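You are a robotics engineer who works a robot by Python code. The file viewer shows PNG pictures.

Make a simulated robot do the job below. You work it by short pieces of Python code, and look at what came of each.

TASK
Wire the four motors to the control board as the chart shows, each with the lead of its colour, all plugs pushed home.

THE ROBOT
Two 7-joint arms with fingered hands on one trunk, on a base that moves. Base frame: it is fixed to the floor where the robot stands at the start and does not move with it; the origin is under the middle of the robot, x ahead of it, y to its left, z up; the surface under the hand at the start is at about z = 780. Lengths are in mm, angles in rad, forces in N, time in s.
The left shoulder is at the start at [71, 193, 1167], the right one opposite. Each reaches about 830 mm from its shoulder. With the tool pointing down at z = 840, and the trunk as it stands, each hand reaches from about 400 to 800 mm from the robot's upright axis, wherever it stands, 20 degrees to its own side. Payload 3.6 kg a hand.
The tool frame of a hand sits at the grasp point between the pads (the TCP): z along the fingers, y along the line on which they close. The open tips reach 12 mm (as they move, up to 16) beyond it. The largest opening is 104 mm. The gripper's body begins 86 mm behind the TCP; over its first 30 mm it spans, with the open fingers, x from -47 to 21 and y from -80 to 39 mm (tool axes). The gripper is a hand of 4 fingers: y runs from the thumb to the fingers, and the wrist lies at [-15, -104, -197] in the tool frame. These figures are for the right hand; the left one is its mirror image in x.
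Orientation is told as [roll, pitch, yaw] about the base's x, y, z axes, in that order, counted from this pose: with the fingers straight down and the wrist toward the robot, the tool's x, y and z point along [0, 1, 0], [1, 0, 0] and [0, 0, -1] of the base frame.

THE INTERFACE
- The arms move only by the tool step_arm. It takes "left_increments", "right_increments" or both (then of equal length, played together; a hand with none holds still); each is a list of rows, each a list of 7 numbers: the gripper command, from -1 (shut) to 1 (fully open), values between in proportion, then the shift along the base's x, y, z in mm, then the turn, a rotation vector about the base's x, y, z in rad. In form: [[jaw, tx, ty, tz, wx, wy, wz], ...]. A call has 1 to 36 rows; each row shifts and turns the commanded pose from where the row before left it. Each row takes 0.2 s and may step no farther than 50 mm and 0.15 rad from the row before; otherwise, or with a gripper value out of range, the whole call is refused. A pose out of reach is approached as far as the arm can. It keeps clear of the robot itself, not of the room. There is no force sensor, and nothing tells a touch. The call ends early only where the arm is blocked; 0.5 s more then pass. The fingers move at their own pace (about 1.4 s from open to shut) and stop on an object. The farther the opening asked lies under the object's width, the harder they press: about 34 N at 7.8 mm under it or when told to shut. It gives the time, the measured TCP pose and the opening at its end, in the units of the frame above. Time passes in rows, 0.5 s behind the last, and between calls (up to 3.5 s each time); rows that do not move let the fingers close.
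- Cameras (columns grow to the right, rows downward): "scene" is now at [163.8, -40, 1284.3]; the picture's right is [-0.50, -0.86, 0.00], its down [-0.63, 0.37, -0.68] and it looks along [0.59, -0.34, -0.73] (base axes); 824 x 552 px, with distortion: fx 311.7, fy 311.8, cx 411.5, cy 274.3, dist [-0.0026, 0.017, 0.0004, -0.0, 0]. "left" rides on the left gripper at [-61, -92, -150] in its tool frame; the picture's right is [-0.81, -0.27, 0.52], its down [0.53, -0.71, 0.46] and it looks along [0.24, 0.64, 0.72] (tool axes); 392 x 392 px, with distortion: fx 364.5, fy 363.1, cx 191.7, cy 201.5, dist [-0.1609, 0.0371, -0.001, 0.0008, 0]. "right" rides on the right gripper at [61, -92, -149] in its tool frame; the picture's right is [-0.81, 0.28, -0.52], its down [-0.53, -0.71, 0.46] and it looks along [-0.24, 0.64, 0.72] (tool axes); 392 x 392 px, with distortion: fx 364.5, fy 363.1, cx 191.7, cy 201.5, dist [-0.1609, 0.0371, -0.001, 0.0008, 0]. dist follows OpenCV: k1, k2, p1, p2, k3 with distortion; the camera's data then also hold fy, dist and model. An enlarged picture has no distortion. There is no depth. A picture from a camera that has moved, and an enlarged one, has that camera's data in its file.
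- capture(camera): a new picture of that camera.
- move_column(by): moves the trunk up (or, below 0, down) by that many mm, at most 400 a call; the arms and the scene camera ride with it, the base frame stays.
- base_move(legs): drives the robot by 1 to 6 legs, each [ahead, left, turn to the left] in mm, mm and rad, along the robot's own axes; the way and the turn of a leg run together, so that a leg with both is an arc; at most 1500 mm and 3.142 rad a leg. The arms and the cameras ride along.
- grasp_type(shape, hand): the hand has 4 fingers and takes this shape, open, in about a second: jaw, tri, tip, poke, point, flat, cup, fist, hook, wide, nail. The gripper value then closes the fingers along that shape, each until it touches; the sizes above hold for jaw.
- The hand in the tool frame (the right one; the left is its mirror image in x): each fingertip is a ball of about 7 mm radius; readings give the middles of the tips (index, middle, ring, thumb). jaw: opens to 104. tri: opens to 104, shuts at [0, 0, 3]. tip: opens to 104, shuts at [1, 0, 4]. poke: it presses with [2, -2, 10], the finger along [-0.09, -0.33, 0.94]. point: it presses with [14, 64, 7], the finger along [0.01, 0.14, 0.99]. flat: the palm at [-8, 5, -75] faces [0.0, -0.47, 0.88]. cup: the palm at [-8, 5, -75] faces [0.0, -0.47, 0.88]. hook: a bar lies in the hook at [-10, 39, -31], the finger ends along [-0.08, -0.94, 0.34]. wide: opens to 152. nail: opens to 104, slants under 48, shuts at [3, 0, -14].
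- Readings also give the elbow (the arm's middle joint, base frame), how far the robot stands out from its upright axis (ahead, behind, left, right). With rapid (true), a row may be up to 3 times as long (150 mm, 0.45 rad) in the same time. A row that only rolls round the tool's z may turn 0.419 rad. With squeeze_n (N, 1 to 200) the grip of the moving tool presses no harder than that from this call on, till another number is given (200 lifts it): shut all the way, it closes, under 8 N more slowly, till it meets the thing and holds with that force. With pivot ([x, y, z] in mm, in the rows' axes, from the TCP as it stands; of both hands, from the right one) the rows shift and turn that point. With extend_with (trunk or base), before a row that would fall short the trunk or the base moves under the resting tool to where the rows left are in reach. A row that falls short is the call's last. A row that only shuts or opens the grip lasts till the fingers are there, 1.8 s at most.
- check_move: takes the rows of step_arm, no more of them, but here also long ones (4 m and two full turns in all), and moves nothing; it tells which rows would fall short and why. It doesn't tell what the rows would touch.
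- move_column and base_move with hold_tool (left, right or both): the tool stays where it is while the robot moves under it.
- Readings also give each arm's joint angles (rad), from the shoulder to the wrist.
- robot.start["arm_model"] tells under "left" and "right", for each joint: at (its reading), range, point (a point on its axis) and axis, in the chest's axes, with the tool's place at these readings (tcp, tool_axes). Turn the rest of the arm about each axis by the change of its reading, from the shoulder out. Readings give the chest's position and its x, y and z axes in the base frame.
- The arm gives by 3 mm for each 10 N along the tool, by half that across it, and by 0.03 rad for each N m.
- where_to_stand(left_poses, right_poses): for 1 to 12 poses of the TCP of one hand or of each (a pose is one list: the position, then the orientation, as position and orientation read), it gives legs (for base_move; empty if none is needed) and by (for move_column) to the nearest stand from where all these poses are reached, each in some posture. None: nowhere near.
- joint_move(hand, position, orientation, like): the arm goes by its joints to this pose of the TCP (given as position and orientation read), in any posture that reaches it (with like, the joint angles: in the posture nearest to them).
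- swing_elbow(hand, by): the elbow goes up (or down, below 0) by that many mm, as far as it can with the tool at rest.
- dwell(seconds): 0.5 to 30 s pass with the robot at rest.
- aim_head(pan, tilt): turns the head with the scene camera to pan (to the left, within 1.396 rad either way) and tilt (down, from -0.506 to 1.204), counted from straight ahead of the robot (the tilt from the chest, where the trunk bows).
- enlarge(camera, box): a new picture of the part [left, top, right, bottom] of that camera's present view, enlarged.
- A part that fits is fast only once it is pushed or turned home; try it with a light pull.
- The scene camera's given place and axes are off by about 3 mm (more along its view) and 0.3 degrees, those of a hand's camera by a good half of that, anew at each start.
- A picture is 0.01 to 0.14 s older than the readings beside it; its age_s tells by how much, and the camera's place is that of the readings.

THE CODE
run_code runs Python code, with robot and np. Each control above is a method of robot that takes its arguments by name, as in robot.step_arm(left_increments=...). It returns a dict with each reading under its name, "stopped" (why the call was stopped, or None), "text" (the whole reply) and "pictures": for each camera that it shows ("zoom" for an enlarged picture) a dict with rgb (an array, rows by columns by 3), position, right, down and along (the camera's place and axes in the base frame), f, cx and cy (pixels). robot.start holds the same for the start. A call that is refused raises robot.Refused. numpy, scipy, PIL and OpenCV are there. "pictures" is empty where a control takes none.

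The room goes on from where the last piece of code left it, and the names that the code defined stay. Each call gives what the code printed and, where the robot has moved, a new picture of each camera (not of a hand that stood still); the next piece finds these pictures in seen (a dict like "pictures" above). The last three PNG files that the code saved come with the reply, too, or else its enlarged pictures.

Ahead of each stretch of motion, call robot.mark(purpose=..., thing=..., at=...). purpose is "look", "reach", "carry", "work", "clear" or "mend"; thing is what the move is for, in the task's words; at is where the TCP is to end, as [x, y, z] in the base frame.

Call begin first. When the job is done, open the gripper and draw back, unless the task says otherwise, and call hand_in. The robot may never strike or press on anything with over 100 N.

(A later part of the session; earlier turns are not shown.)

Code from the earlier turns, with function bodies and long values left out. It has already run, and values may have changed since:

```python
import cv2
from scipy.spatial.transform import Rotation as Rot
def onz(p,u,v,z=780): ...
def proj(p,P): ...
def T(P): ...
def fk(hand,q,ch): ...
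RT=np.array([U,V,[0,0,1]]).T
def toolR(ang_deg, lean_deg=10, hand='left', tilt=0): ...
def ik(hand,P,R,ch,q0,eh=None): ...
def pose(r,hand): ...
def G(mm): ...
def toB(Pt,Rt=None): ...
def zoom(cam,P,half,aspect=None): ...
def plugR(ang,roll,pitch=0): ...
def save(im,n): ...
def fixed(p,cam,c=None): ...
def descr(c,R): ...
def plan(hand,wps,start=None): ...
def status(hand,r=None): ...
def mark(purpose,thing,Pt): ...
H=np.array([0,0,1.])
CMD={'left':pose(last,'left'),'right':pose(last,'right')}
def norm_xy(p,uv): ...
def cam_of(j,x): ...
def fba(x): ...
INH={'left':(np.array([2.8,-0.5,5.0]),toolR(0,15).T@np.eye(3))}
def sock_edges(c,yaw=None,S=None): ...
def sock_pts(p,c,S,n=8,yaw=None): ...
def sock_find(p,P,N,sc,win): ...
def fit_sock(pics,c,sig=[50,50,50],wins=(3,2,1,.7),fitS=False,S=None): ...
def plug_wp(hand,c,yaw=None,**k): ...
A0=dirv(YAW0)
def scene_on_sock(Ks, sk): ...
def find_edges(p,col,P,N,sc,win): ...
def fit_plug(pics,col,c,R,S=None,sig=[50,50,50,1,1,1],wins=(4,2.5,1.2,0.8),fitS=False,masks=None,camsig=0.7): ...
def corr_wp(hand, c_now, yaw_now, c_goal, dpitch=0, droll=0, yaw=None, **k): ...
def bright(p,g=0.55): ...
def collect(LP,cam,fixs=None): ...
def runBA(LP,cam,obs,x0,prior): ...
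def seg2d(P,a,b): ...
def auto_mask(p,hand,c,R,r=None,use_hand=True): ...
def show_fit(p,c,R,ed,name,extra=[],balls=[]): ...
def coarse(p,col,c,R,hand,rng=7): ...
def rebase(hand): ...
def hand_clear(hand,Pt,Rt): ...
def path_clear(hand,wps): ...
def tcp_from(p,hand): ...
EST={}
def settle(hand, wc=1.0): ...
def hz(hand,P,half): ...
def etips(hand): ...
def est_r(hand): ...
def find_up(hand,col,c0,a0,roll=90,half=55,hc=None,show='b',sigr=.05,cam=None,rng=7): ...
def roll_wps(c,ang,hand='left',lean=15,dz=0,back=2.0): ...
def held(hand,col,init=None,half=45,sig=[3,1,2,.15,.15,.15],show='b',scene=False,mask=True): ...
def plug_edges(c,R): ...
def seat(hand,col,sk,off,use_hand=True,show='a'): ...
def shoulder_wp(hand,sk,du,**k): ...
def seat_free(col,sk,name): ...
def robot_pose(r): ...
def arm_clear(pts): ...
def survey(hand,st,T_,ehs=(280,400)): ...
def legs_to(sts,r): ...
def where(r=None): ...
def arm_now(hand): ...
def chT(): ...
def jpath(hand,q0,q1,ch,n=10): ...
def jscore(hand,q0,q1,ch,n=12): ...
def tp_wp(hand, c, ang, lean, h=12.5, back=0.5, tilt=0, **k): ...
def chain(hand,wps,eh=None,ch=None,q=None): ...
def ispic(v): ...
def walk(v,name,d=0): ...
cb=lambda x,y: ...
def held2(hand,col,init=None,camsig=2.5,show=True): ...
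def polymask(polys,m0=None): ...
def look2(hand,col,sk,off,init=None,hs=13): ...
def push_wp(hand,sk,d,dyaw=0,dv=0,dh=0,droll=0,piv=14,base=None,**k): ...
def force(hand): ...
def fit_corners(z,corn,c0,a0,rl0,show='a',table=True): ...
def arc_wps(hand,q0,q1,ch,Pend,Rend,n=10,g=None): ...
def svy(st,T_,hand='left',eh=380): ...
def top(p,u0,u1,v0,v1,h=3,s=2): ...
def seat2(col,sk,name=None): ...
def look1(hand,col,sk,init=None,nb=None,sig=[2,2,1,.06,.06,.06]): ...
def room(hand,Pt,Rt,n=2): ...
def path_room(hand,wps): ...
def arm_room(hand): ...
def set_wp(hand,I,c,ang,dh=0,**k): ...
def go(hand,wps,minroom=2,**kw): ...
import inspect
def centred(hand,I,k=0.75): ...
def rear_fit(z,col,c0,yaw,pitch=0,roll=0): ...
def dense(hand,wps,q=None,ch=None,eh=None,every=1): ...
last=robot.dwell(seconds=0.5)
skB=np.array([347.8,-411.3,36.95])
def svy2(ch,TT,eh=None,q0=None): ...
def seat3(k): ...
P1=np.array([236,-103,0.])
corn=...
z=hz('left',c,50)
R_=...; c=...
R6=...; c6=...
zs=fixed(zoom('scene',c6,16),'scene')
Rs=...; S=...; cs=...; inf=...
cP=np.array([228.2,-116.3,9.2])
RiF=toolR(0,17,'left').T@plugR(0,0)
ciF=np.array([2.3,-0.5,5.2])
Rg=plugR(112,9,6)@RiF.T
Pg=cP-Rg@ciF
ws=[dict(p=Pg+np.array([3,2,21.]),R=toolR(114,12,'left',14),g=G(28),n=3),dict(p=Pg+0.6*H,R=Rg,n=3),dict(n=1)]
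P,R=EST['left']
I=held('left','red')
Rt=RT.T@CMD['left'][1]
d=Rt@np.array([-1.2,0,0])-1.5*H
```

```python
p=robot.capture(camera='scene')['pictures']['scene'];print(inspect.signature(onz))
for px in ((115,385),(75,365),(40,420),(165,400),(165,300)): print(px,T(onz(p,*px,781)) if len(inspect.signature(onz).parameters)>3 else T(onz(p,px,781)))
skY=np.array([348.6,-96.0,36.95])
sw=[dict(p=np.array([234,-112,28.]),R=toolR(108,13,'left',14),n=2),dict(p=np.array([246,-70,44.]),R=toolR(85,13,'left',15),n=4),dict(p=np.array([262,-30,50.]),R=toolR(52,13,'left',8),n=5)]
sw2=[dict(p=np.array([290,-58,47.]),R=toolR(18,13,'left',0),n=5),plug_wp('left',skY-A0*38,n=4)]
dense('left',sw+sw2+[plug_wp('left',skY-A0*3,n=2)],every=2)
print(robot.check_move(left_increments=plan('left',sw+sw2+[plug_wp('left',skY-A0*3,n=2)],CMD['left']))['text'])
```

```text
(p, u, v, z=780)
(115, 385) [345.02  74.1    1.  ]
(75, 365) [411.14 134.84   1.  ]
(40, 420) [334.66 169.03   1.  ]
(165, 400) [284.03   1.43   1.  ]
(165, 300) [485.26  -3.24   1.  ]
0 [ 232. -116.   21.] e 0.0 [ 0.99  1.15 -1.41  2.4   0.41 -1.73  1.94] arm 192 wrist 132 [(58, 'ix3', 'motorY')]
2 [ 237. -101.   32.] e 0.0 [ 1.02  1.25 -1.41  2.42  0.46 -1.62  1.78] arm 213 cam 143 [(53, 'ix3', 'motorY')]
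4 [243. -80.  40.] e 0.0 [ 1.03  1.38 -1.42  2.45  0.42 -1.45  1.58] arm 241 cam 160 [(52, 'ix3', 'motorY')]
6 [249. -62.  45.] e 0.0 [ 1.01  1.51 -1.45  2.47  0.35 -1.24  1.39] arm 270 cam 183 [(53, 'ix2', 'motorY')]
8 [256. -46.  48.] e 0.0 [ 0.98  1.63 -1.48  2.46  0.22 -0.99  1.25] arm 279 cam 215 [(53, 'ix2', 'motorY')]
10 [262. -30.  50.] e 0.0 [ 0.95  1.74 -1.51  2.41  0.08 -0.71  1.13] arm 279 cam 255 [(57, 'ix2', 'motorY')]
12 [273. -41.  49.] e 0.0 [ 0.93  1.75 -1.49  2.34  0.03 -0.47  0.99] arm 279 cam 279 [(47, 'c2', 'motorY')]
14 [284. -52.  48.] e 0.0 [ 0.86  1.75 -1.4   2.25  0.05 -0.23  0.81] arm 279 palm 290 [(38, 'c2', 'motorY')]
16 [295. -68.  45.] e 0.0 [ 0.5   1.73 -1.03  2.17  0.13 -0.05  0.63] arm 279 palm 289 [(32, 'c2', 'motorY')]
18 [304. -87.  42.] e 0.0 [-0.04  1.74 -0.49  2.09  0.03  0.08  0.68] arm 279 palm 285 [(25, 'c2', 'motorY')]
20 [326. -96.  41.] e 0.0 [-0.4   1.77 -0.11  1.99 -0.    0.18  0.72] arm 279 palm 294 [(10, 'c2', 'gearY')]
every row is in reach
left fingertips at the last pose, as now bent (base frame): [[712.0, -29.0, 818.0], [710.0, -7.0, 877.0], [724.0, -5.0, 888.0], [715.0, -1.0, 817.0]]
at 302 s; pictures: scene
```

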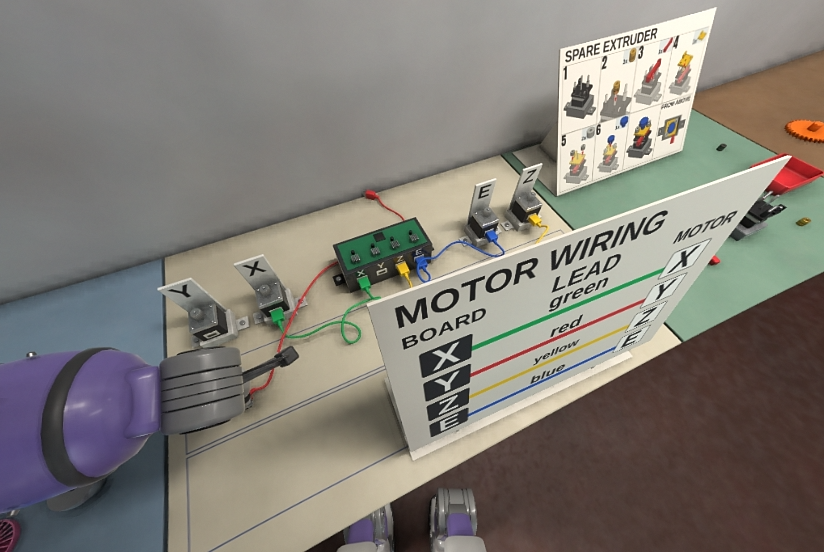

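```python
def cond(q,ch):
    p0,R0_,_=fk('left',q,ch);J=[]
    for i in range(7):
        dq=np.zeros(7);dq[i]=1e-4;p,R,_=fk('left',q+dq,ch);J.append(np.r_[(p-p0)/300,Rot.from_matrix(R@R0_.T).as_rotvec()]/1e-4)
    return np.linalg.svd(np.array(J).T)[1][-1]
ch=chT()
for w,nm in ((plug_wp('left',skY-A0*15),'mY'),(plug_wp('left',np.array([348,-205,37])-A0*15),'mX'),(plug_wp('left',skB-A0*15),'bY')):
    for eh in (200,250,300,350,400,450,500):
        q,e,pts=ik('left',w['p'],w['R'],ch,np.array([1.0,1.3,-1.4,2.1,1.2,-0.4,-0.6]),eh)
        print(nm,eh,'e %.1f'%e,q,np.round(pts[3]),'smin %.3f'%cond(q,ch))
print('now',cond(np.array(last['left_joint angles']),ch))
```

```text
mY 200 e 0.0 [ 0.04  0.63  0.38  1.97  1.33 -1.31 -1.32] [ 22.  98. 200.] smin 0.416
mY 250 e 0.0 [-0.07  0.86  0.27  1.97  1.46 -1.05 -1.28] [ 39. 144. 250.] smin 0.349
mY 300 e 0.0 [-0.15  1.07  0.19  1.97  1.59 -0.82 -1.26] [ 63. 171. 300.] smin 0.285
mY 350 e 0.0 [-0.23  1.27  0.1   1.97  1.75 -0.6  -1.3 ] [ 94. 184. 350.] smin 0.195
mY 400 e 0.0 [-0.28  1.49 -0.    1.97  2.02 -0.38 -1.45] [131. 182. 400.] smin 0.057
mY 450 e 0.2 [ 2.21  1.56 -2.57  1.97  2.21 -0.3  -1.59] [147. 176. 419.] smin 0.099
mY 500 e 0.5 [ 2.21  1.56 -2.57  1.97  2.21 -0.3  -1.59] [147. 176. 419.] smin 0.099
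mX 200 e 0.0 [ 0.23  0.71 -0.03  2.06  1.12 -1.12 -0.97] [ 72.  89. 200.] smin 0.359
mX 250 e 0.0 [ 0.27  0.95 -0.24  2.06  1.19 -0.88 -0.84] [106. 126. 250.] smin 0.291
mX 300 e 0.0 [ 0.44  1.16 -0.53  2.06  1.23 -0.66 -0.72] [141. 144. 300.] smin 0.225
mX 350 e 0.0 [ 0.91  1.3  -1.12  2.06  1.22 -0.44 -0.58] [177. 145. 350.] smin 0.154
mX 400 e 0.0 [ 1.75  1.3  -2.08  2.06  1.06 -0.23 -0.28] [214. 130. 400.] smin 0.091
mX 450 e 0.1 [ 2.14  1.18 -2.57  2.06  0.25 -0.1   0.63] [241. 106. 435.] smin 0.205
mX 500 e 0.5 [ 2.14  1.18 -2.57  2.06  0.27 -0.1   0.62] [241. 106. 436.] smin 0.204
bY 200 e 0.0 [ 0.88  0.55 -0.85  1.87  0.73 -0.99 -0.36] [197. -24. 200.] smin 0.357
bY 250 e 0.0 [ 1.13  0.67 -1.19  1.87  0.76 -0.82 -0.12] [242. -11. 250.] smin 0.304
bY 300 e 0.0 [ 1.4   0.72 -1.54  1.87  0.73 -0.67  0.12] [276. -14. 300.] smin 0.264
bY 350 e 0.0 [ 1.66  0.69 -1.88  1.87  0.62 -0.53  0.43] [301. -31. 350.] smin 0.247
bY 400 e 0.0 [ 1.9   0.59 -2.19  1.87  0.38 -0.42  0.87] [318. -61. 400.] smin 0.284
bY 450 e 0.0 [ 2.1   0.43 -2.49  1.87 -0.07 -0.37  1.54] [ 323. -109.  449.] smin 0.370
bY 500 e 0.5 [ 2.14  0.36 -2.57  1.87 -0.21 -0.38  1.75] [ 321. -126.  463.] smin 0.352
now 0.41884601135520616
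at 302 s; pictures: none, as the robot has not moved
```

```python
mark('carry','red lead, plug to motor Y',sw2[-1]['p'])
r=go('left',sw+[dict(n=1)],squeeze_n=18)
settle('left',1);INH['left']=held('left','red')
zs=zoom('scene',toB(np.array([520,-480,10.])),30);save(bright(zs,.7),'a')
```

```text
rows 12 least room [(52, 'ix2', 'motorY', 7), (52, 'ix3', 'motorY', 3), (52, 'ix3', 'motorY', 4)]
t=304.9 left TCP [262.09, -30.47, 50.0] ang 50.1 lean 12.9 tilt -8.3 w 16.4 el [116.65 188.02 461.4 ] q [0.908, 1.74, -1.471, 2.41, 0.086, -0.712, 1.136] stop None
   meas-cmd [0.09, -0.47, -0.0] [0.2, 0.16, 0.02]
   est [262.3, -30.1, 49.73] est-cmd [0.3, -0.1, -0.27] cam-read [0.7, 0.6, -0.8]
held T=[262.4  -27.66  45.57] yaw 52.4 pitch 1.5 roll 13.0 in tool [ 0.96 -0.82  4.65] n 21 rms 0.082 sd [0.79 0.1  1.03] [1.83 1.45 0.84]
tips [-1.2, 15.5, 3.5] [0.6, -14.4, 3.5] [43.89 48.52]
at 305 s; pictures: scene, left, b.png, a.png
```

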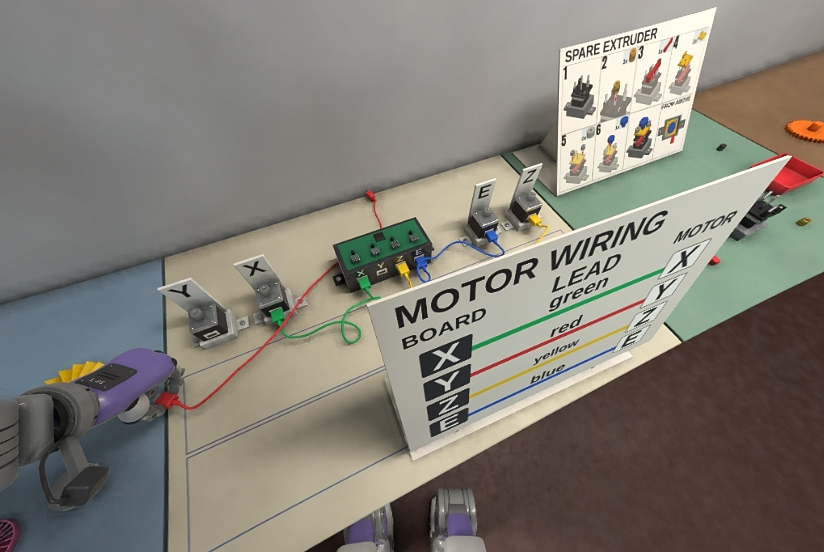

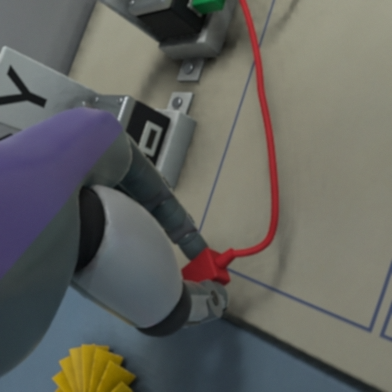

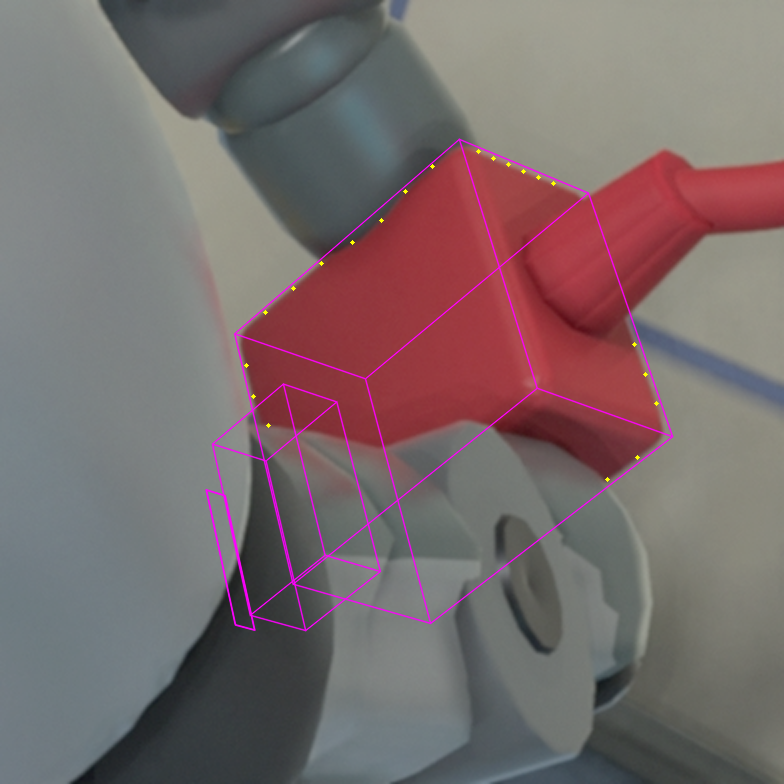

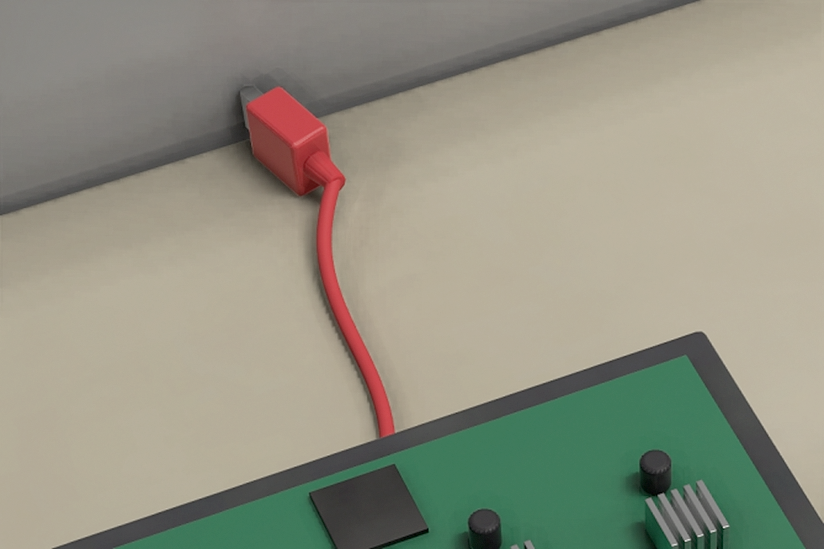

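```python
ch=chT();q=np.array(last['left_joint angles']);P0=T(CMD['left'][0]);R0t=RT.T@CMD['left'][1]
for eh in (430,400,370,340,310,280,250):
    q,e,pts=ik('left',P0,R0t,ch,q,eh);print(eh,'e %.1f'%e,q,np.round(pts[3]),'smin %.3f'%cond(q,ch))
pl=[dict(p=np.array([232,45,50.]),R=toolR(60,13,'left',6),n=5)]
back=[dict(p=np.array([262,-15,48.]),R=toolR(30,13,'left',0),n=5),dict(p=np.array([292,-68,45.]),R=toolR(10,13,'left',-3),n=4),plug_wp('left',skY-A0*38,n=3)]
dense('left',pl+back,q=q,every=2)
```

```text
430 e 0.0 [ 1.77  1.79 -2.24  2.41  0.23 -0.74  0.87] [ 79. 201. 430.] smin 0.213
400 e 0.0 [ 2.15  1.9  -2.53  2.41  0.35 -0.79  0.65] [ 46. 204. 400.] smin 0.206
370 e 0.5 [ 2.21  1.93 -2.57  2.41  0.37 -0.8   0.6 ] [ 39. 204. 393.] smin 0.209
340 e 1.2 [ 2.21  1.94 -2.57  2.41  0.38 -0.8   0.59] [ 37. 204. 392.] smin 0.210
310 e 2.0 [ 2.22  1.95 -2.57  2.41  0.39 -0.8   0.57] [ 35. 204. 391.] smin 0.212
280 e 2.7 [ 2.22  1.95 -2.57  2.41  0.4  -0.8   0.56] [ 33. 204. 390.] smin 0.213
250 e 3.6 [ 2.23  1.96 -2.57  2.41  0.41 -0.8   0.55] [ 31. 204. 389.] smin 0.214
0 [256. -15.  50.] e 0.0 [ 2.19  2.02 -2.54  2.41  0.39 -0.78  0.52] arm 279 cam 266 [(67, 'ix2', 'motorY')]
2 [244.  15.  50.] e 0.0 [ 2.1   2.14 -2.46  2.4   0.41 -0.7   0.47] arm 279 cam 289 [(93, 'ix2', 'motorY')]
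4 [232.  45.  50.] e 0.0 [ 2.02  2.23 -2.4   2.37  0.43 -0.61  0.43] arm 279 cam 313 [(122, 'ix3', 'motorY')]
6 [244.  21.  49.] e 0.0 [ 1.94  2.13 -2.37  2.33  0.47 -0.45  0.33] arm 279 cam 318 [(100, 'ix2', 'motorY')]
8 [256.  -3.  48.] e 0.0 [ 1.83  2.01 -2.3   2.29  0.52 -0.29  0.22] arm 279 palm 318 [(82, 'ix2', 'motorY')]
10 [269. -28.  47.] e 0.0 [ 1.62  1.87 -2.12  2.23  0.6  -0.15  0.11] arm 279 palm 306 [(60, 'c2', 'motorY')]
12 [284. -55.  46.] e 0.0 [ 0.99  1.75 -1.53  2.17  0.74 -0.02 -0.02] arm 279 palm 296 [(40, 'c2', 'motorY')]
14 [297. -77.  44.] e 0.0 [ 0.15  1.74 -0.71  2.11  0.49  0.09  0.21] arm 279 palm 288 [(31, 'c2', 'motorY')]
16 [308. -96.  41.] e 0.0 [-0.29  1.78 -0.27  2.04  0.37  0.17  0.29] arm 279 palm 283 [(24, 'c2', 'motorY')]
at 305 s; pictures: none, as the robot has not moved
```

```python
w=plug_wp('left',skY-A0*15);q=np.array([-0.29,1.78,-0.27,2.04,0.37,0.17,0.29])
for eh in (440,470,500,530,560,590,620):
    q,e,pts=ik('left',w['p'],w['R'],ch,q,eh);print(eh,'e %.1f'%e,q,np.round(pts[3]),'smin %.3f'%cond(q,ch))
print('return at ang 65')
for pt,a in (([262,-96,48.],65),([275,-110,48.],55),([280,-96,48.],45)):
    q=np.array([1.0,1.4,-1.45,2.4,0.3,-1.2,1.3])
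    for eh in (None,330,280,230):
        q,e,pts=ik('left',np.array(pt),toolR(a,13,'left',6),ch,q,eh);print(pt,a,eh,'e %.1f'%e,q,np.round(pts[3]),'smin %.3f'%cond(q,ch))
    for w in (dict(p=np.array([295,-96,45.]),R=toolR(25,13,'left',0)),plug_wp('left',skY-A0*38),plug_wp('left',skY-A0*10)):
        q,e,pts=ik('left',w['p'],w['R'],ch,q);print('     ->',q,np.round(pts[3]),'smin %.3f'%cond(q,ch))
```

```text
440 e 0.0 [-0.38  1.68 -0.07  1.97 -0.43  0.22  1.07] [165. 167. 440.] smin 0.075
470 e 0.0 [-0.45  1.85 -0.11  1.97  0.48  0.23  0.25] [197. 145. 470.] smin 0.191
500 e 0.0 [-0.55  2.08 -0.2   1.97  1.16  0.42 -0.3 ] [239.  99. 500.] smin 0.218
530 e 0.2 [-0.69  2.4  -0.33  1.97  1.49  0.76 -0.46] [287.  20. 516.] smin 0.265
560 e 0.7 [-0.69  2.4  -0.34  1.97  1.49  0.76 -0.46] [287.  19. 516.] smin 0.266
590 e 1.2 [-0.68  2.4  -0.34  1.98  1.49  0.76 -0.46] [287.  19. 516.] smin 0.265
620 e 1.7 [-0.68  2.4  -0.34  1.98  1.49  0.76 -0.46] [287.  19. 517.] smin 0.265
return at ang 65
[262, -96, 48.0] 65 None e 0.0 [ 0.98  1.47 -1.47  2.49  0.12 -1.18  1.31] [157. 168. 389.] smin 0.329
[262, -96, 48.0] 65 330 e 0.0 [-0.13  1.24 -0.25  2.49  0.16 -1.22  0.97] [ 89. 178. 330.] smin 0.186
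[262, -96, 48.0] 65 280 e 0.0 [-0.21  0.99 -0.05  2.49  0.19 -1.27  0.69] [ 34. 164. 280.] smin 0.240
[262, -96, 48.0] 65 230 e 0.0 [-0.21  0.71  0.07  2.49  0.2  -1.33  0.4 ] [-18. 128. 230.] smin 0.298
     -> [-0.49  1.16  0.27  2.28  0.8  -0.6  -0.19] [ 48. 191. 343.] smin 0.205
     -> [-0.28  1.03  0.28  2.04  1.58 -0.8  -1.31] [ 39. 175. 301.] smin 0.275
     -> [-0.14  1.05  0.19  1.96  1.61 -0.83 -1.32] [ 61. 169. 295.] smin 0.290
[275, -110, 48.0] 55 None e 0.0 [ 1.01  1.47 -1.45  2.45  0.16 -1.05  1.14] [158. 167. 390.] smin 0.311
[275, -110, 48.0] 55 330 e 0.0 [-0.07  1.24 -0.25  2.45  0.24 -1.11  0.79] [ 96. 176. 330.] smin 0.192
[275, -110, 48.0] 55 280 e 0.0 [-0.16  1.   -0.06  2.45  0.29 -1.18  0.52] [ 46. 163. 280.] smin 0.246
[275, -110, 48.0] 55 230 e 0.0 [-0.16  0.74  0.06  2.45  0.31 -1.26  0.23] [ -2. 129. 230.] smin 0.302
     -> [-0.41  1.03  0.28  2.28  0.88 -0.7  -0.35] [ 24. 182. 313.] smin 0.238
     -> [-0.25  0.97  0.29  2.04  1.54 -0.87 -1.31] [ 31. 168. 286.] smin 0.294
     -> [-0.11  0.99  0.21  1.96  1.57 -0.9  -1.32] [ 54. 162. 281.] smin 0.307
[280, -96, 48.0] 45 None e 0.0 [ 1.    1.56 -1.45  2.41  0.18 -0.82  0.97] [145. 177. 413.] smin 0.257
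[280, -96, 48.0] 45 330 e 0.0 [-0.33  1.17  0.07  2.41  0.4  -0.95  0.44] [ 62. 184. 330.] smin 0.192
[280, -96, 48.0] 45 280 e 0.0 [-0.28  0.94  0.14  2.41  0.47 -1.05  0.17] [ 18. 165. 280.] smin 0.266
[280, -96, 48.0] 45 230 e 0.0 [-0.21  0.69  0.21  2.41  0.51 -1.18 -0.09] [-21. 127. 230.] smin 0.313
     -> [-0.32  0.84  0.31  2.28  0.93 -0.87 -0.53] [ -7. 159. 269.] smin 0.276
     -> [-0.19  0.85  0.33  2.04  1.48 -1.   -1.32] [ 17. 152. 259.] smin 0.329
     -> [-0.07  0.88  0.26  1.96  1.5  -1.02 -1.33] [ 42. 147. 255.] smin 0.340
at 305 s; pictures: none, as the robot has not moved
```

```python
mark('work','draw red lead so its far plug leaves the wall',pl[0]['p'])
r=go('left',pl+[dict(n=1)],squeeze_n=18)
settle('left',1);INH['left']=held('left','red')
zs=zoom('scene',toB(np.array([520,-450,10.])),30);save(bright(zs,.7),'a')
```

```text
rows 6 least room [(67, 'ix2', 'motorY', 0), (79, 'ix2', 'motorY', 1), (93, 'ix2', 'motorY', 2)]
t=306.9 left TCP [231.5, 44.77, 50.9] ang 58.8 lean 13.1 tilt -5.9 w 17.2 el [ 73.66 197.02 498.7 ] q [1.014, 1.923, -1.782, 2.367, -0.323, -0.572, 1.529] stop None
   meas-cmd [-0.5, -0.23, 0.9] [0.1, -0.17, 0.15]
   est [232.09, 45.16, 50.09] est-cmd [0.09, 0.16, 0.09] cam-read [1.3, 0.9, -1.5]
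held T=[231.81  47.59  46.16] yaw 61.1 pitch 1.1 roll 10.3 in tool [ 0.99 -1.05  4.4 ] n 21 rms 0.091 sd [0.81 0.18 1.01] [1.76 1.56 0.85]
tips [-1.2, 15.5, 3.5] [-0.3, -14.0, 2.9] [44.84 48.64]
at 308 s; pictures: scene, left, b.png, a.png
```

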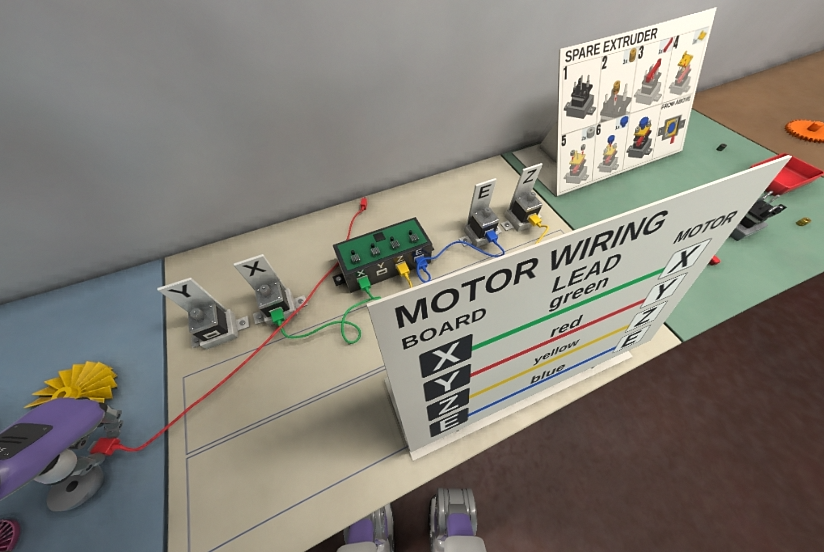

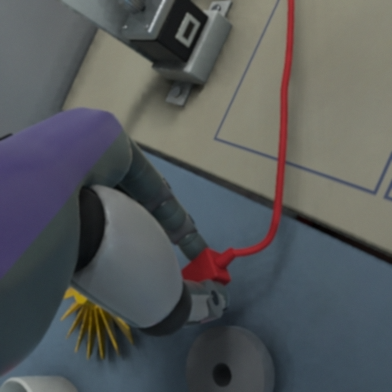

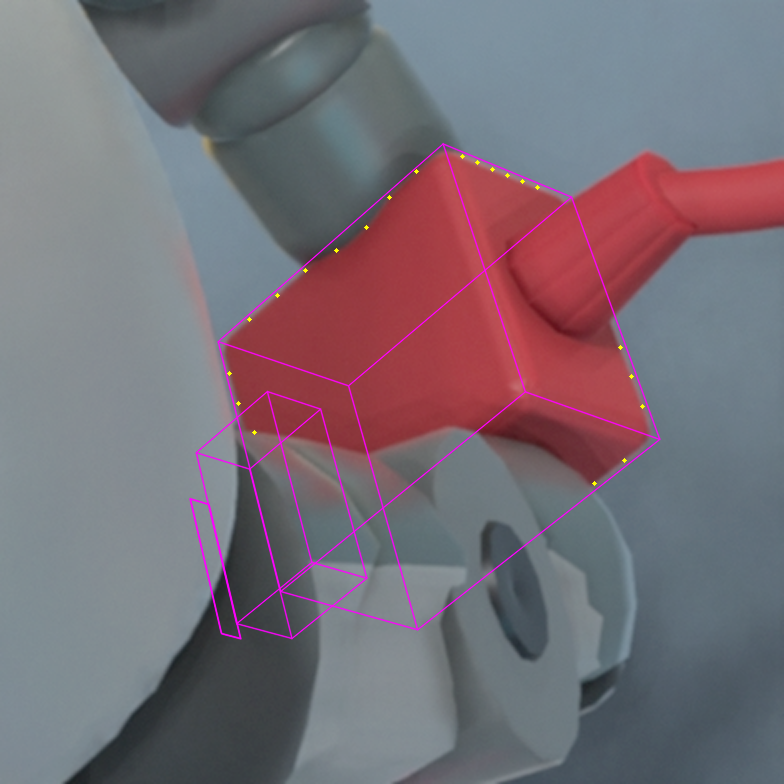

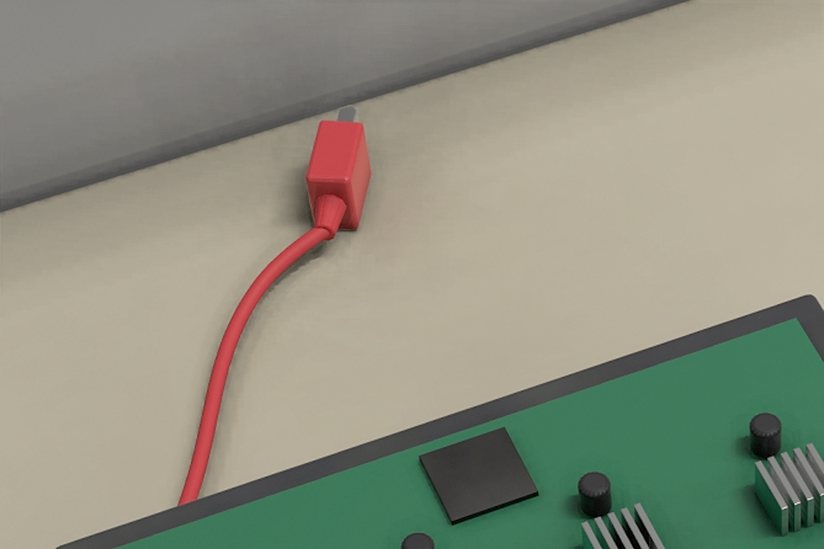

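```python
zs=zoom('scene',toB(np.array([520,-450,10.])),30);c0=T(onz(zs,338,172,790))*[1,1,0];print(c0)
c2,a2=find_up('left','red',c0,-32,roll=90,half=14,cam='scene',sigr=.15,show='a');c2=c2+np.array([1.6,-.6,0])
def grips(c,a,ch=None):
    ch=chT() if ch is None else ch;res=[]
    for rev in (0,180):
        for lean in (-30,-20,-10,0,10,20,30,40):
            for tilt in (-15,0,15):
                w=tp_wp('left',c,a+rev,lean,tilt=tilt);m=room('left',w['p'],w['R'],1)[0];wr=w['p']+w['R']@np.array([15,-104,-197]);d=np.linalg.norm(wr-np.array([10,-106,439]))
                if m[0]>5 and d<625: res.append((m[0],rev,lean,tilt,m[1],m[2],round(d)))
    res.sort(reverse=True)
    for r_ in res[:8]: print('  ',r_)
for pull in (0,30,60):
    c=c2+pull*np.array([-0.75,0.66,0]);print(pull,c);grips(c,a2-pull*0.1)
```

```text
[ 561.89 -445.37    0.  ]
plug scene T=[ 562.02 -448.56    9.8 ] yaw -30.9 pitch -1.6 roll 89.1 32 0.074 [0.12 0.07]
0 [ 563.62 -449.16    0.  ]
   (22, 180, -30, 0, 'ix1', 'wall', 609)
   (20, 180, -30, 15, 'ix1', 'wall', 593)
   (20, 0, 40, 15, 'th1', 'wall', 588)
   (19, 0, 30, 15, 'th1', 'wall', 608)
   (18, 0, 40, 0, 'th1', 'wall', 602)
   (15, 180, -20, 15, 'ix2', 'wall', 614)
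30 [ 541.12 -429.36    0.  ]
   (37, 0, 30, 15, 'palm1', 'board', 585)
   (36, 0, 40, 0, 'palm1', 'board', 583)
   (35, 180, -10, 0, 'ix2', 'wall', 622)
   (35, 180, -20, 15, 'ix2', 'wall', 584)
   (35, 180, -20, 0, 'palm3', 'board', 596)
   (34, 180, -30, 15, 'palm3', 'board', 563)
   (26, 180, -10, 15, 'cam', 'wall', 610)
   (22, 0, 40, 15, 'palm1', 'board', 565)
60 [ 518.62 -409.56    0.  ]
   (46, 180, -10, 15, 'palm1', 'wall', 580)
   (45, 180, 0, 0, 'bulb', 'board', 619)
   (37, 180, -20, 15, 'palm3', 'board', 554)
   (34, 180, -10, 0, 'bulb', 'board', 589)
   (32, 0, 20, 15, 'palm1', 'board', 586)
   (30, 180, 0, 15, 'cam', 'wall', 610)
   (29, 0, 40, -15, 'wrist', 'wall', 593)
   (28, 0, 30, 0, 'wrist', 'wall', 583)
at 308 s; pictures: a.png
```

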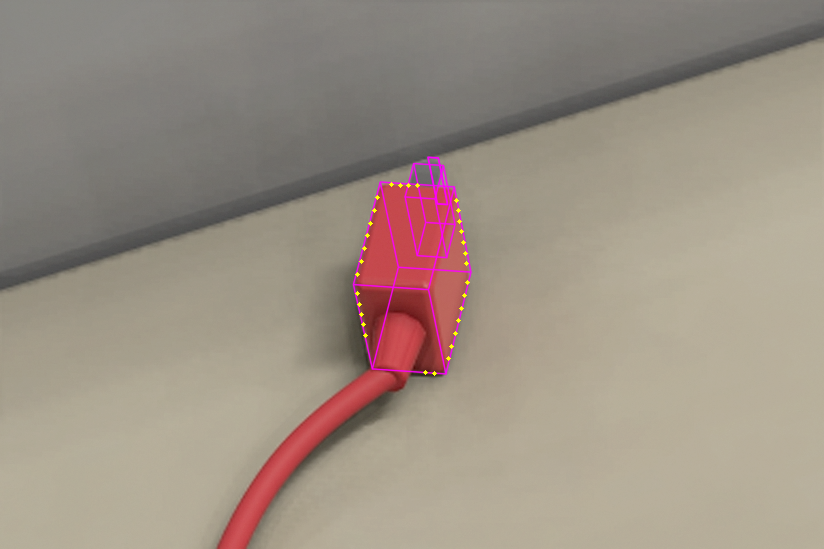

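```python
pl=[dict(p=np.array([222,89,58.]),R=toolR(62,13,'left',6),n=3)]
mark('work','draw red lead so its far plug leaves the wall',pl[0]['p'])
r=go('left',pl+[dict(n=1)],squeeze_n=18)
settle('left',1)
zs=zoom('scene',toB(np.array([520,-420,10.])),30);save(bright(zs,.7),'a')
back=[dict(p=np.array([245,10,50.]),R=toolR(55,13,'left',6),n=4),dict(p=np.array([275,-105,48.]),R=toolR(52,13,'left',6),n=6)]
dense('left',back,every=2)
```

```text
rows 4 least room [(135, 'ix3', 'motorY', 0), (148, 'ix3', 'motorY', 1), (162, 'ix3', 'motorY', 2)]
t=308.9 left TCP [222.32, 87.97, 57.3] ang 60.4 lean 12.7 tilt -6.4 w 15.3 el [ 46.53 192.67 524.4 ] q [1.072, 2.033, -1.862, 2.302, -0.438, -0.422, 1.635] stop None
   meas-cmd [0.32, -1.03, -0.7] [-0.03, 0.42, -0.09]
   est [222.34, 88.18, 57.81] est-cmd [0.34, -0.82, -0.19] cam-read [0.4, -0.4, 0.8]
0 [228.  69.  56.] e 0.0 [ 1.03  1.99 -1.81  2.33 -0.38 -0.47  1.58] arm 279 cam 336 [(143, 'ix3', 'motorY')]
2 [239.  30.  52.] e 0.0 [ 0.98  1.9  -1.71  2.38 -0.26 -0.56  1.45] arm 279 cam 304 [(107, 'ix2', 'motorY')]
4 [250.  -9.  50.] e 0.0 [ 0.96  1.81 -1.62  2.42 -0.12 -0.67  1.32] arm 279 cam 271 [(76, 'ix2', 'motorY')]
6 [260. -48.  49.] e 0.0 [ 0.98  1.69 -1.55  2.44  0.01 -0.79  1.21] arm 279 cam 237 [(56, 'c2', 'motorY')]
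8 [270. -86.  48.] e 0.0 [ 1.01  1.57 -1.51  2.45  0.11 -0.92  1.13] arm 279 cam 203 [(43, 'c2', 'motorY')]
at 309 s; pictures: scene, left, a.png
```

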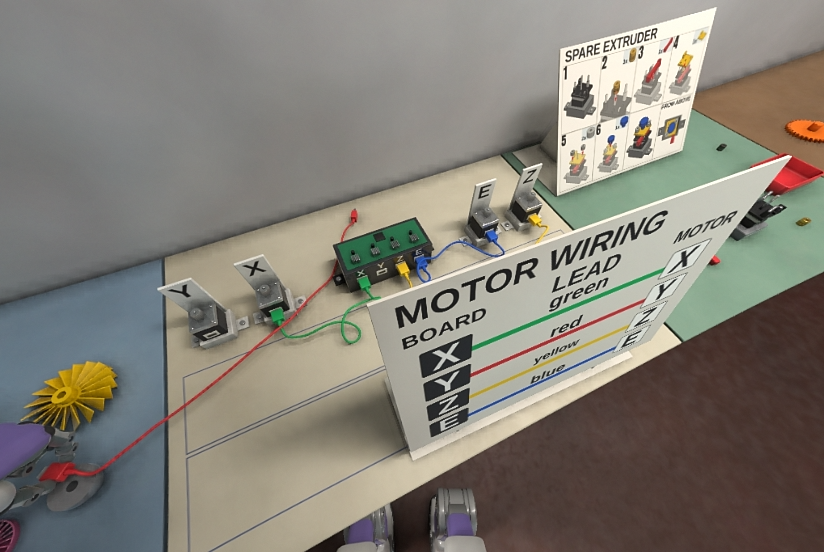

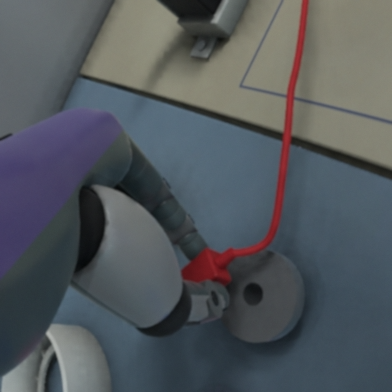

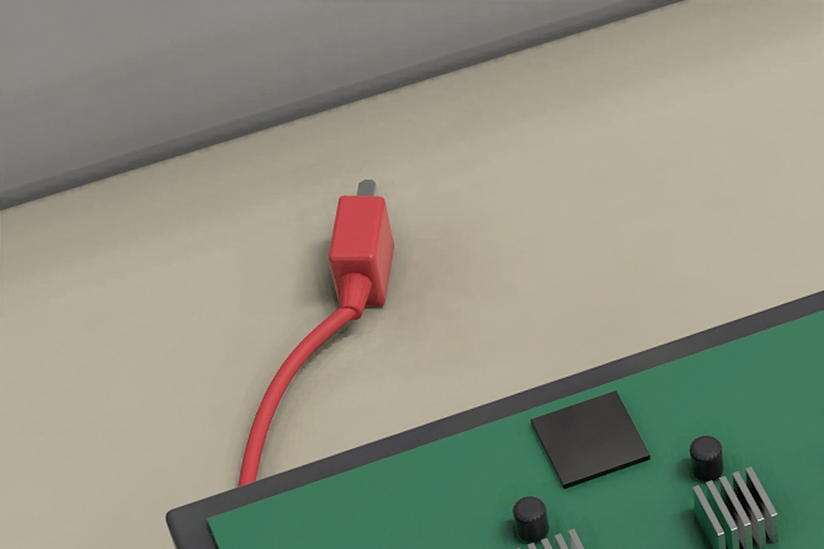

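```python
back=[dict(p=np.array([255,12,50.]),R=toolR(50,13,'left',6),n=4),dict(p=np.array([275,-108,48.]),R=toolR(52,13,'left',6),n=6)]
mark('carry','red lead, plug to motor Y',skY-A0*40)
r=go('left',back[:1],squeeze_n=18)
```

```text
rows 4 least room [(84, 'ix2', 'motorY', 3), (103, 'ix2', 'motorY', 2), (122, 'ix2', 'motorY', 1)]
t=310.5 left TCP [254.14, 12.42, 49.0] ang 48.8 lean 12.7 tilt -6.2 w 15.4 el [ 97.89 190.39 488.9 ] q [0.902, 1.861, -1.583, 2.351, -0.197, -0.51, 1.337] stop None
   meas-cmd [-0.86, 0.42, -1.0] [-0.01, 0.33, 0.22]
at 311 s; pictures: scene, left
```

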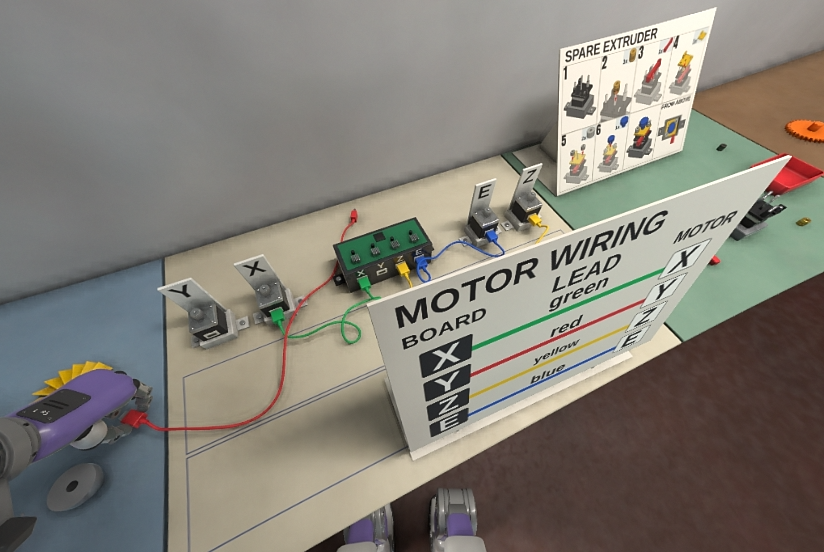

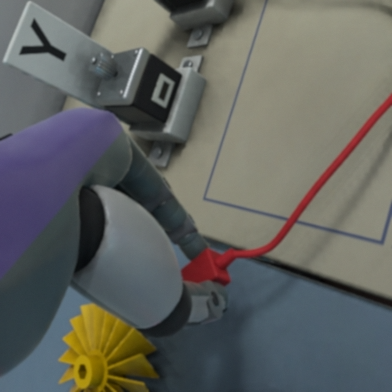

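```python
r=go('left',back[1:],squeeze_n=18)
eh=T(last['left_elbow'])[2];q=np.array(last['left_joint angles']);P0=T(CMD['left'][0]);R0t=RT.T@CMD['left'][1]
for e_ in np.arange(eh,250,-20):
    q,e,pts=ik('left',P0,R0t,chT(),q,e_);print(round(e_),'e %.1f'%e,q,np.round(pts[3]),'smin %.3f'%cond(q,chT()))
```

```text
rows 6 least room [(38, 'c2', 'motorY', 5), (41, 'c2', 'motorY', 4), (45, 'c2', 'motorY', 3)]
t=312.2 left TCP [275.14, -108.46, 48.3] ang 50.3 lean 12.8 tilt -6.1 w 12.4 el [153.24 168.86 392.  ] q [0.918, 1.492, -1.361, 2.443, 0.168, -0.983, 1.075] stop None
   meas-cmd [0.14, -0.46, 0.3] [-0.05, 0.2, -0.3]
392 e 0.0 [ 0.8   1.49 -1.24  2.45  0.17 -0.99  1.07] [151. 171. 392.] smin 0.293
372 e 0.0 [ 0.13  1.42 -0.53  2.45  0.21 -1.01  0.95] [130. 177. 372.] smin 0.209
352 e 0.0 [-0.07  1.33 -0.29  2.45  0.24 -1.04  0.83] [109. 179. 352.] smin 0.172
332 e 0.0 [-0.14  1.24 -0.17  2.45  0.27 -1.06  0.71] [ 89. 179. 332.] smin 0.180
312 e 0.0 [-0.18  1.14 -0.09  2.45  0.29 -1.09  0.6 ] [ 69. 176. 312.] smin 0.205
292 e 0.0 [-0.19  1.05 -0.04  2.45  0.32 -1.12  0.49] [ 49. 169. 292.] smin 0.233
272 e 0.0 [-0.19  0.95  0.01  2.45  0.33 -1.16  0.38] [ 30. 160. 272.] smin 0.259
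252 e 0.0 [-0.19  0.85  0.05  2.45  0.35 -1.19  0.27] [ 12. 147. 252.] smin 0.283
at 312 s; pictures: scene, left
```

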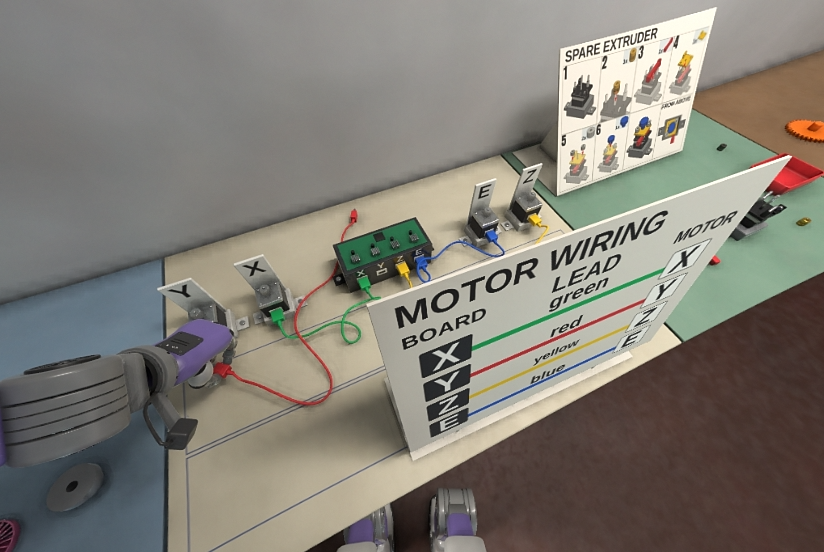

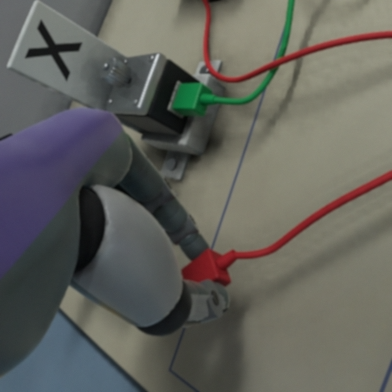

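```python
settle('left',1);INH['left']=held('left','red')
p0=robot.start['pictures']['scene'];im=bright(p0,.8).copy()
for pt in ([50,170,0],[50,170,230],[150,170,0],[0,170,0]):
    uv=proj(p0,toB(np.array(pt,float)))[0];print(pt,uv);cv2.circle(im,tuple(int(x) for x in uv),4,(255,0,255),-1)
save(im,'a')
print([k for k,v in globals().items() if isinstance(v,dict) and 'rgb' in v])
```

```text
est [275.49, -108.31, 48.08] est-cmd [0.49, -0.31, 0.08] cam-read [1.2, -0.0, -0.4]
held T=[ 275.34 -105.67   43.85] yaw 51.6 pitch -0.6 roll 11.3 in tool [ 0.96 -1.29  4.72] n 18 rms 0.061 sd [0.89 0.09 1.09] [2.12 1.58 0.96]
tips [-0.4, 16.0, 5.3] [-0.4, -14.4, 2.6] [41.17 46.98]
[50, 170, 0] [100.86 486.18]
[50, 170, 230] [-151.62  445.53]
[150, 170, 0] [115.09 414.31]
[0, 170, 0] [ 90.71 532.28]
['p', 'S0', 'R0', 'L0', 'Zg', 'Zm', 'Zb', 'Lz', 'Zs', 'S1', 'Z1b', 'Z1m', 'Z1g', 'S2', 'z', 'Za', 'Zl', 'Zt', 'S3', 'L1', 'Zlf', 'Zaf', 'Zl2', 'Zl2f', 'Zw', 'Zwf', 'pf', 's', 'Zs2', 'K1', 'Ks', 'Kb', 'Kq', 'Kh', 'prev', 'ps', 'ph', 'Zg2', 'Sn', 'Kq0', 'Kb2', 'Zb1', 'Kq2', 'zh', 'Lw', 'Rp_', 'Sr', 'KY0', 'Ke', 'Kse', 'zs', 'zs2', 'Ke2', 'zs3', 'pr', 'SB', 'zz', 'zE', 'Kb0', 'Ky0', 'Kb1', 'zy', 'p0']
at 312 s; pictures: b.png, a.png
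```

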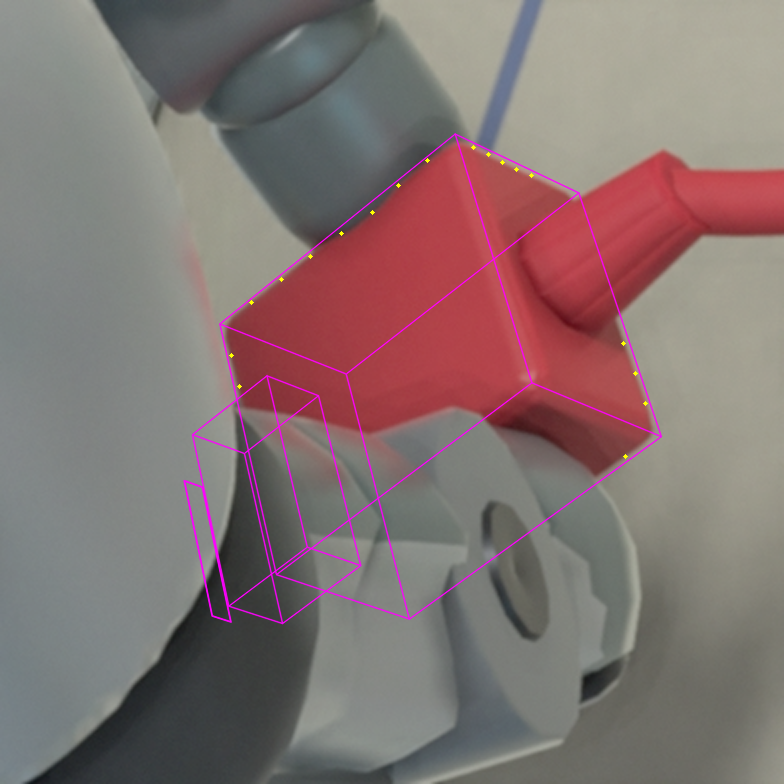

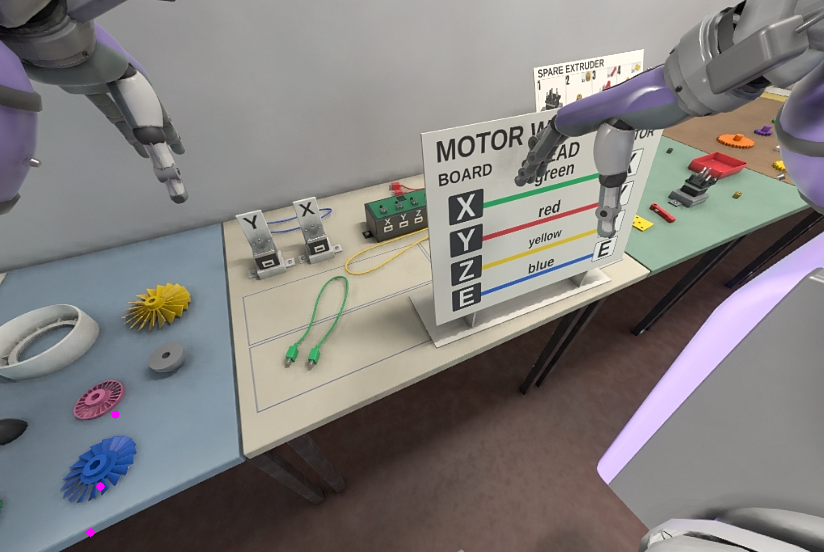

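```python
mark('carry','red lead, plug to motor Y',skY-A0*40)
last=robot.swing_elbow(hand='left',by=-100);status('left');print(last['text'][:200])
CMD['left']=pose(last,'left');settle('left',0);CMD['left']=EST['left']
app=[dict(p=np.array([296,-100,45.]),R=toolR(22,13,'left',0),n=4),plug_wp('left',skY-A0*38,n=4),dict(n=1)]
dense('left',app+[plug_wp('left',skY-A0*3,n=2)],every=2)
```

```text
t=314.6 left TCP [275.28, -106.44, 46.9] ang 50.6 lean 12.9 tilt -6.0 w 15.3 el [ 52.77 170.51 297.8 ] q [-0.194, 1.072, -0.056, 2.438, 0.307, -1.105, 0.524] stop None
time_s: 314.6
left_position: [645.1, -18.7, 826.9]
left_orientation: [0.227, 0.105, -0.745]
left_grip_width: 15.3
left_shape: tip
left_fingertips: [[-0.8, 14.9, 4.1], [8.2, -3.8, -50.4], [24.8, -5.9, 
   est [275.79, -106.74, 47.64] est-cmd [0.51, -0.29, 0.74] cam-read [1.0, -0.6, 1.5]
0 [ 281. -105.   47.] e 0.0 [-0.29  1.15  0.02  2.41  0.37 -0.93  0.45] arm 279 cam 206 [(35, 'c2', 'motorY')]
2 [ 291. -102.   46.] e 0.0 [-0.53  1.31  0.2   2.32  0.52 -0.58  0.24] arm 279 cam 249 [(30, 'c2', 'motorY')]
4 [299. -99.  44.] e 0.0 [-0.82  1.43  0.46  2.2   0.88 -0.31 -0.18] arm 279 palm 266 [(27, 'c2', 'motorY')]
6 [305. -97.  42.] e 0.0 [-0.76  1.45  0.42  2.08  1.76 -0.31 -1.16] arm 279 palm 279 [(24, 'c2', 'motorY')]
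8 [309. -97.  41.] e 0.0 [-0.53  1.42  0.24  2.02  1.98 -0.42 -1.46] arm 279 palm 286 [(23, 'c2', 'motorY')]
10 [344. -97.  41.] e 0.0 [-0.09  1.37 -0.08  1.9   1.95 -0.56 -1.43] arm 279 palm 308 [(-4, 'th1', 'motorY')]
at 315 s; pictures: scene
```

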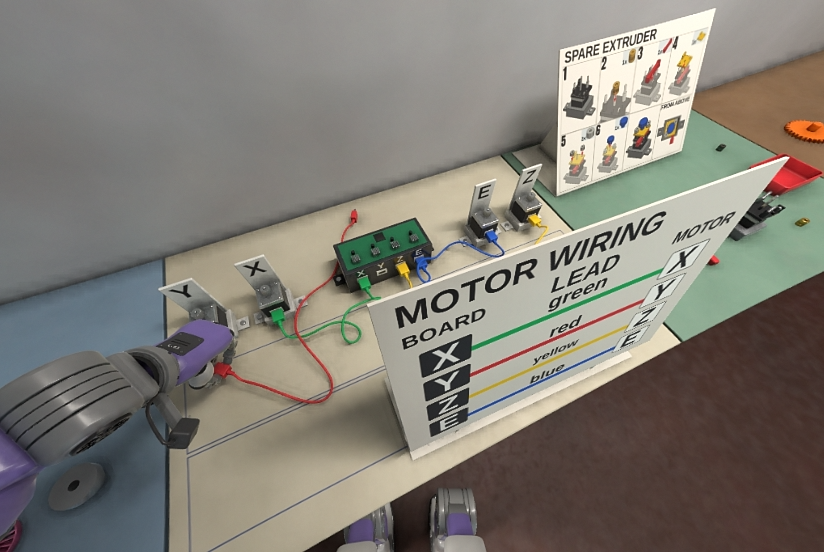

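```python
for e_ in (270,245,220):
    q,e,pts=ik('left',T(CMD['left'][0]),RT.T@CMD['left'][1],chT(),np.array(last['left_joint angles']),e_);print(e_,np.round(pts[3]))
    dense('left',app+[plug_wp('left',skY-A0*10,n=2)],q=q,every=5)
```

```text
270 [ 26. 158. 270.]
0 [ 281. -105.   47.] e 0.0 [-0.28  1.    0.08  2.41  0.42 -0.99  0.27] arm 279 cam 206 [(35, 'c2', 'motorY')]
5 [302. -98.  43.] e 0.0 [-0.78  1.43  0.43  2.15  1.33 -0.29 -0.69] arm 279 palm 273 [(25, 'c2', 'motorY')]
10 [337. -97.  41.] e 0.0 [-0.17  1.34  0.    1.93  1.9  -0.57 -1.41] arm 279 palm 303 [(1, 'c4', 'gearY')]
245 [  3. 140. 245.]
0 [ 281. -105.   47.] e 0.0 [-0.26  0.87  0.13  2.41  0.46 -1.05  0.12] arm 279 cam 206 [(35, 'c2', 'motorY')]
5 [302. -98.  43.] e 0.0 [-0.59  1.34  0.31  2.15  1.35 -0.39 -0.76] arm 279 palm 273 [(25, 'c2', 'motorY')]
10 [337. -97.  41.] e 0.0 [-0.16  1.26  0.05  1.93  1.82 -0.65 -1.37] arm 279 palm 303 [(1, 'c4', 'gearY')]
220 [-20. 116. 220.]
0 [ 281. -105.   47.] e 0.0 [-0.22  0.73  0.17  2.41  0.49 -1.12 -0.03] arm 279 cam 206 [(35, 'c2', 'motorY')]
5 [302. -98.  43.] e 0.0 [-0.38  1.1   0.27  2.15  1.33 -0.65 -0.88] arm 279 palm 273 [(25, 'c2', 'motorY')]
10 [337. -97.  41.] e 0.0 [-0.12  1.11  0.13  1.93  1.69 -0.81 -1.32] arm 279 palm 303 [(1, 'c4', 'gearY')]
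at 315 s; pictures: none, as the robot has not moved
```

```python
r=go('left',app,squeeze_n=18)
settle('left',1);INH['left']=held('left','red');print(cond(np.array(last['left_joint angles']),chT()))
zs=fixed(zoom('scene',toB(skY-A0*20),24),'scene');save(bright(zs,.7),'a')
```

```text
rows 9 least room [(23, 'c2', 'motorY', 7), (23, 'c2', 'motorY', 8), (24, 'c2', 'motorY', 6)]
t=316.9 left TCP [306.68, -97.93, 41.1] ang 0.6 lean 12.3 tilt 5.0 w 14.0 el [123.58 184.28 411.9 ] q [-0.934, 1.494, 0.595, 2.035, 2.11, -0.344, -1.546] stop None
   meas-cmd [-1.98, -1.42, -0.36] [0.25, -0.14, -0.02]
   est [307.49, -97.43, 41.56] est-cmd [-1.17, -0.92, 0.1] cam-read [0.4, 0.1, 1.0]
held T=[309.45 -96.49  36.94] yaw 0.9 pitch -3.2 roll -1.5 in tool [ 0.94 -1.37  4.82] n 19 rms 0.046 sd [0.53 0.84 0.92] [2.15 1.56 1.12]
tips [-0.4, 15.7, 4.2] [-1.8, -14.6, 3.4] [38.81 36.54]
0.11781879583908075
at 317 s; pictures: scene, left, b.png, a.png
```

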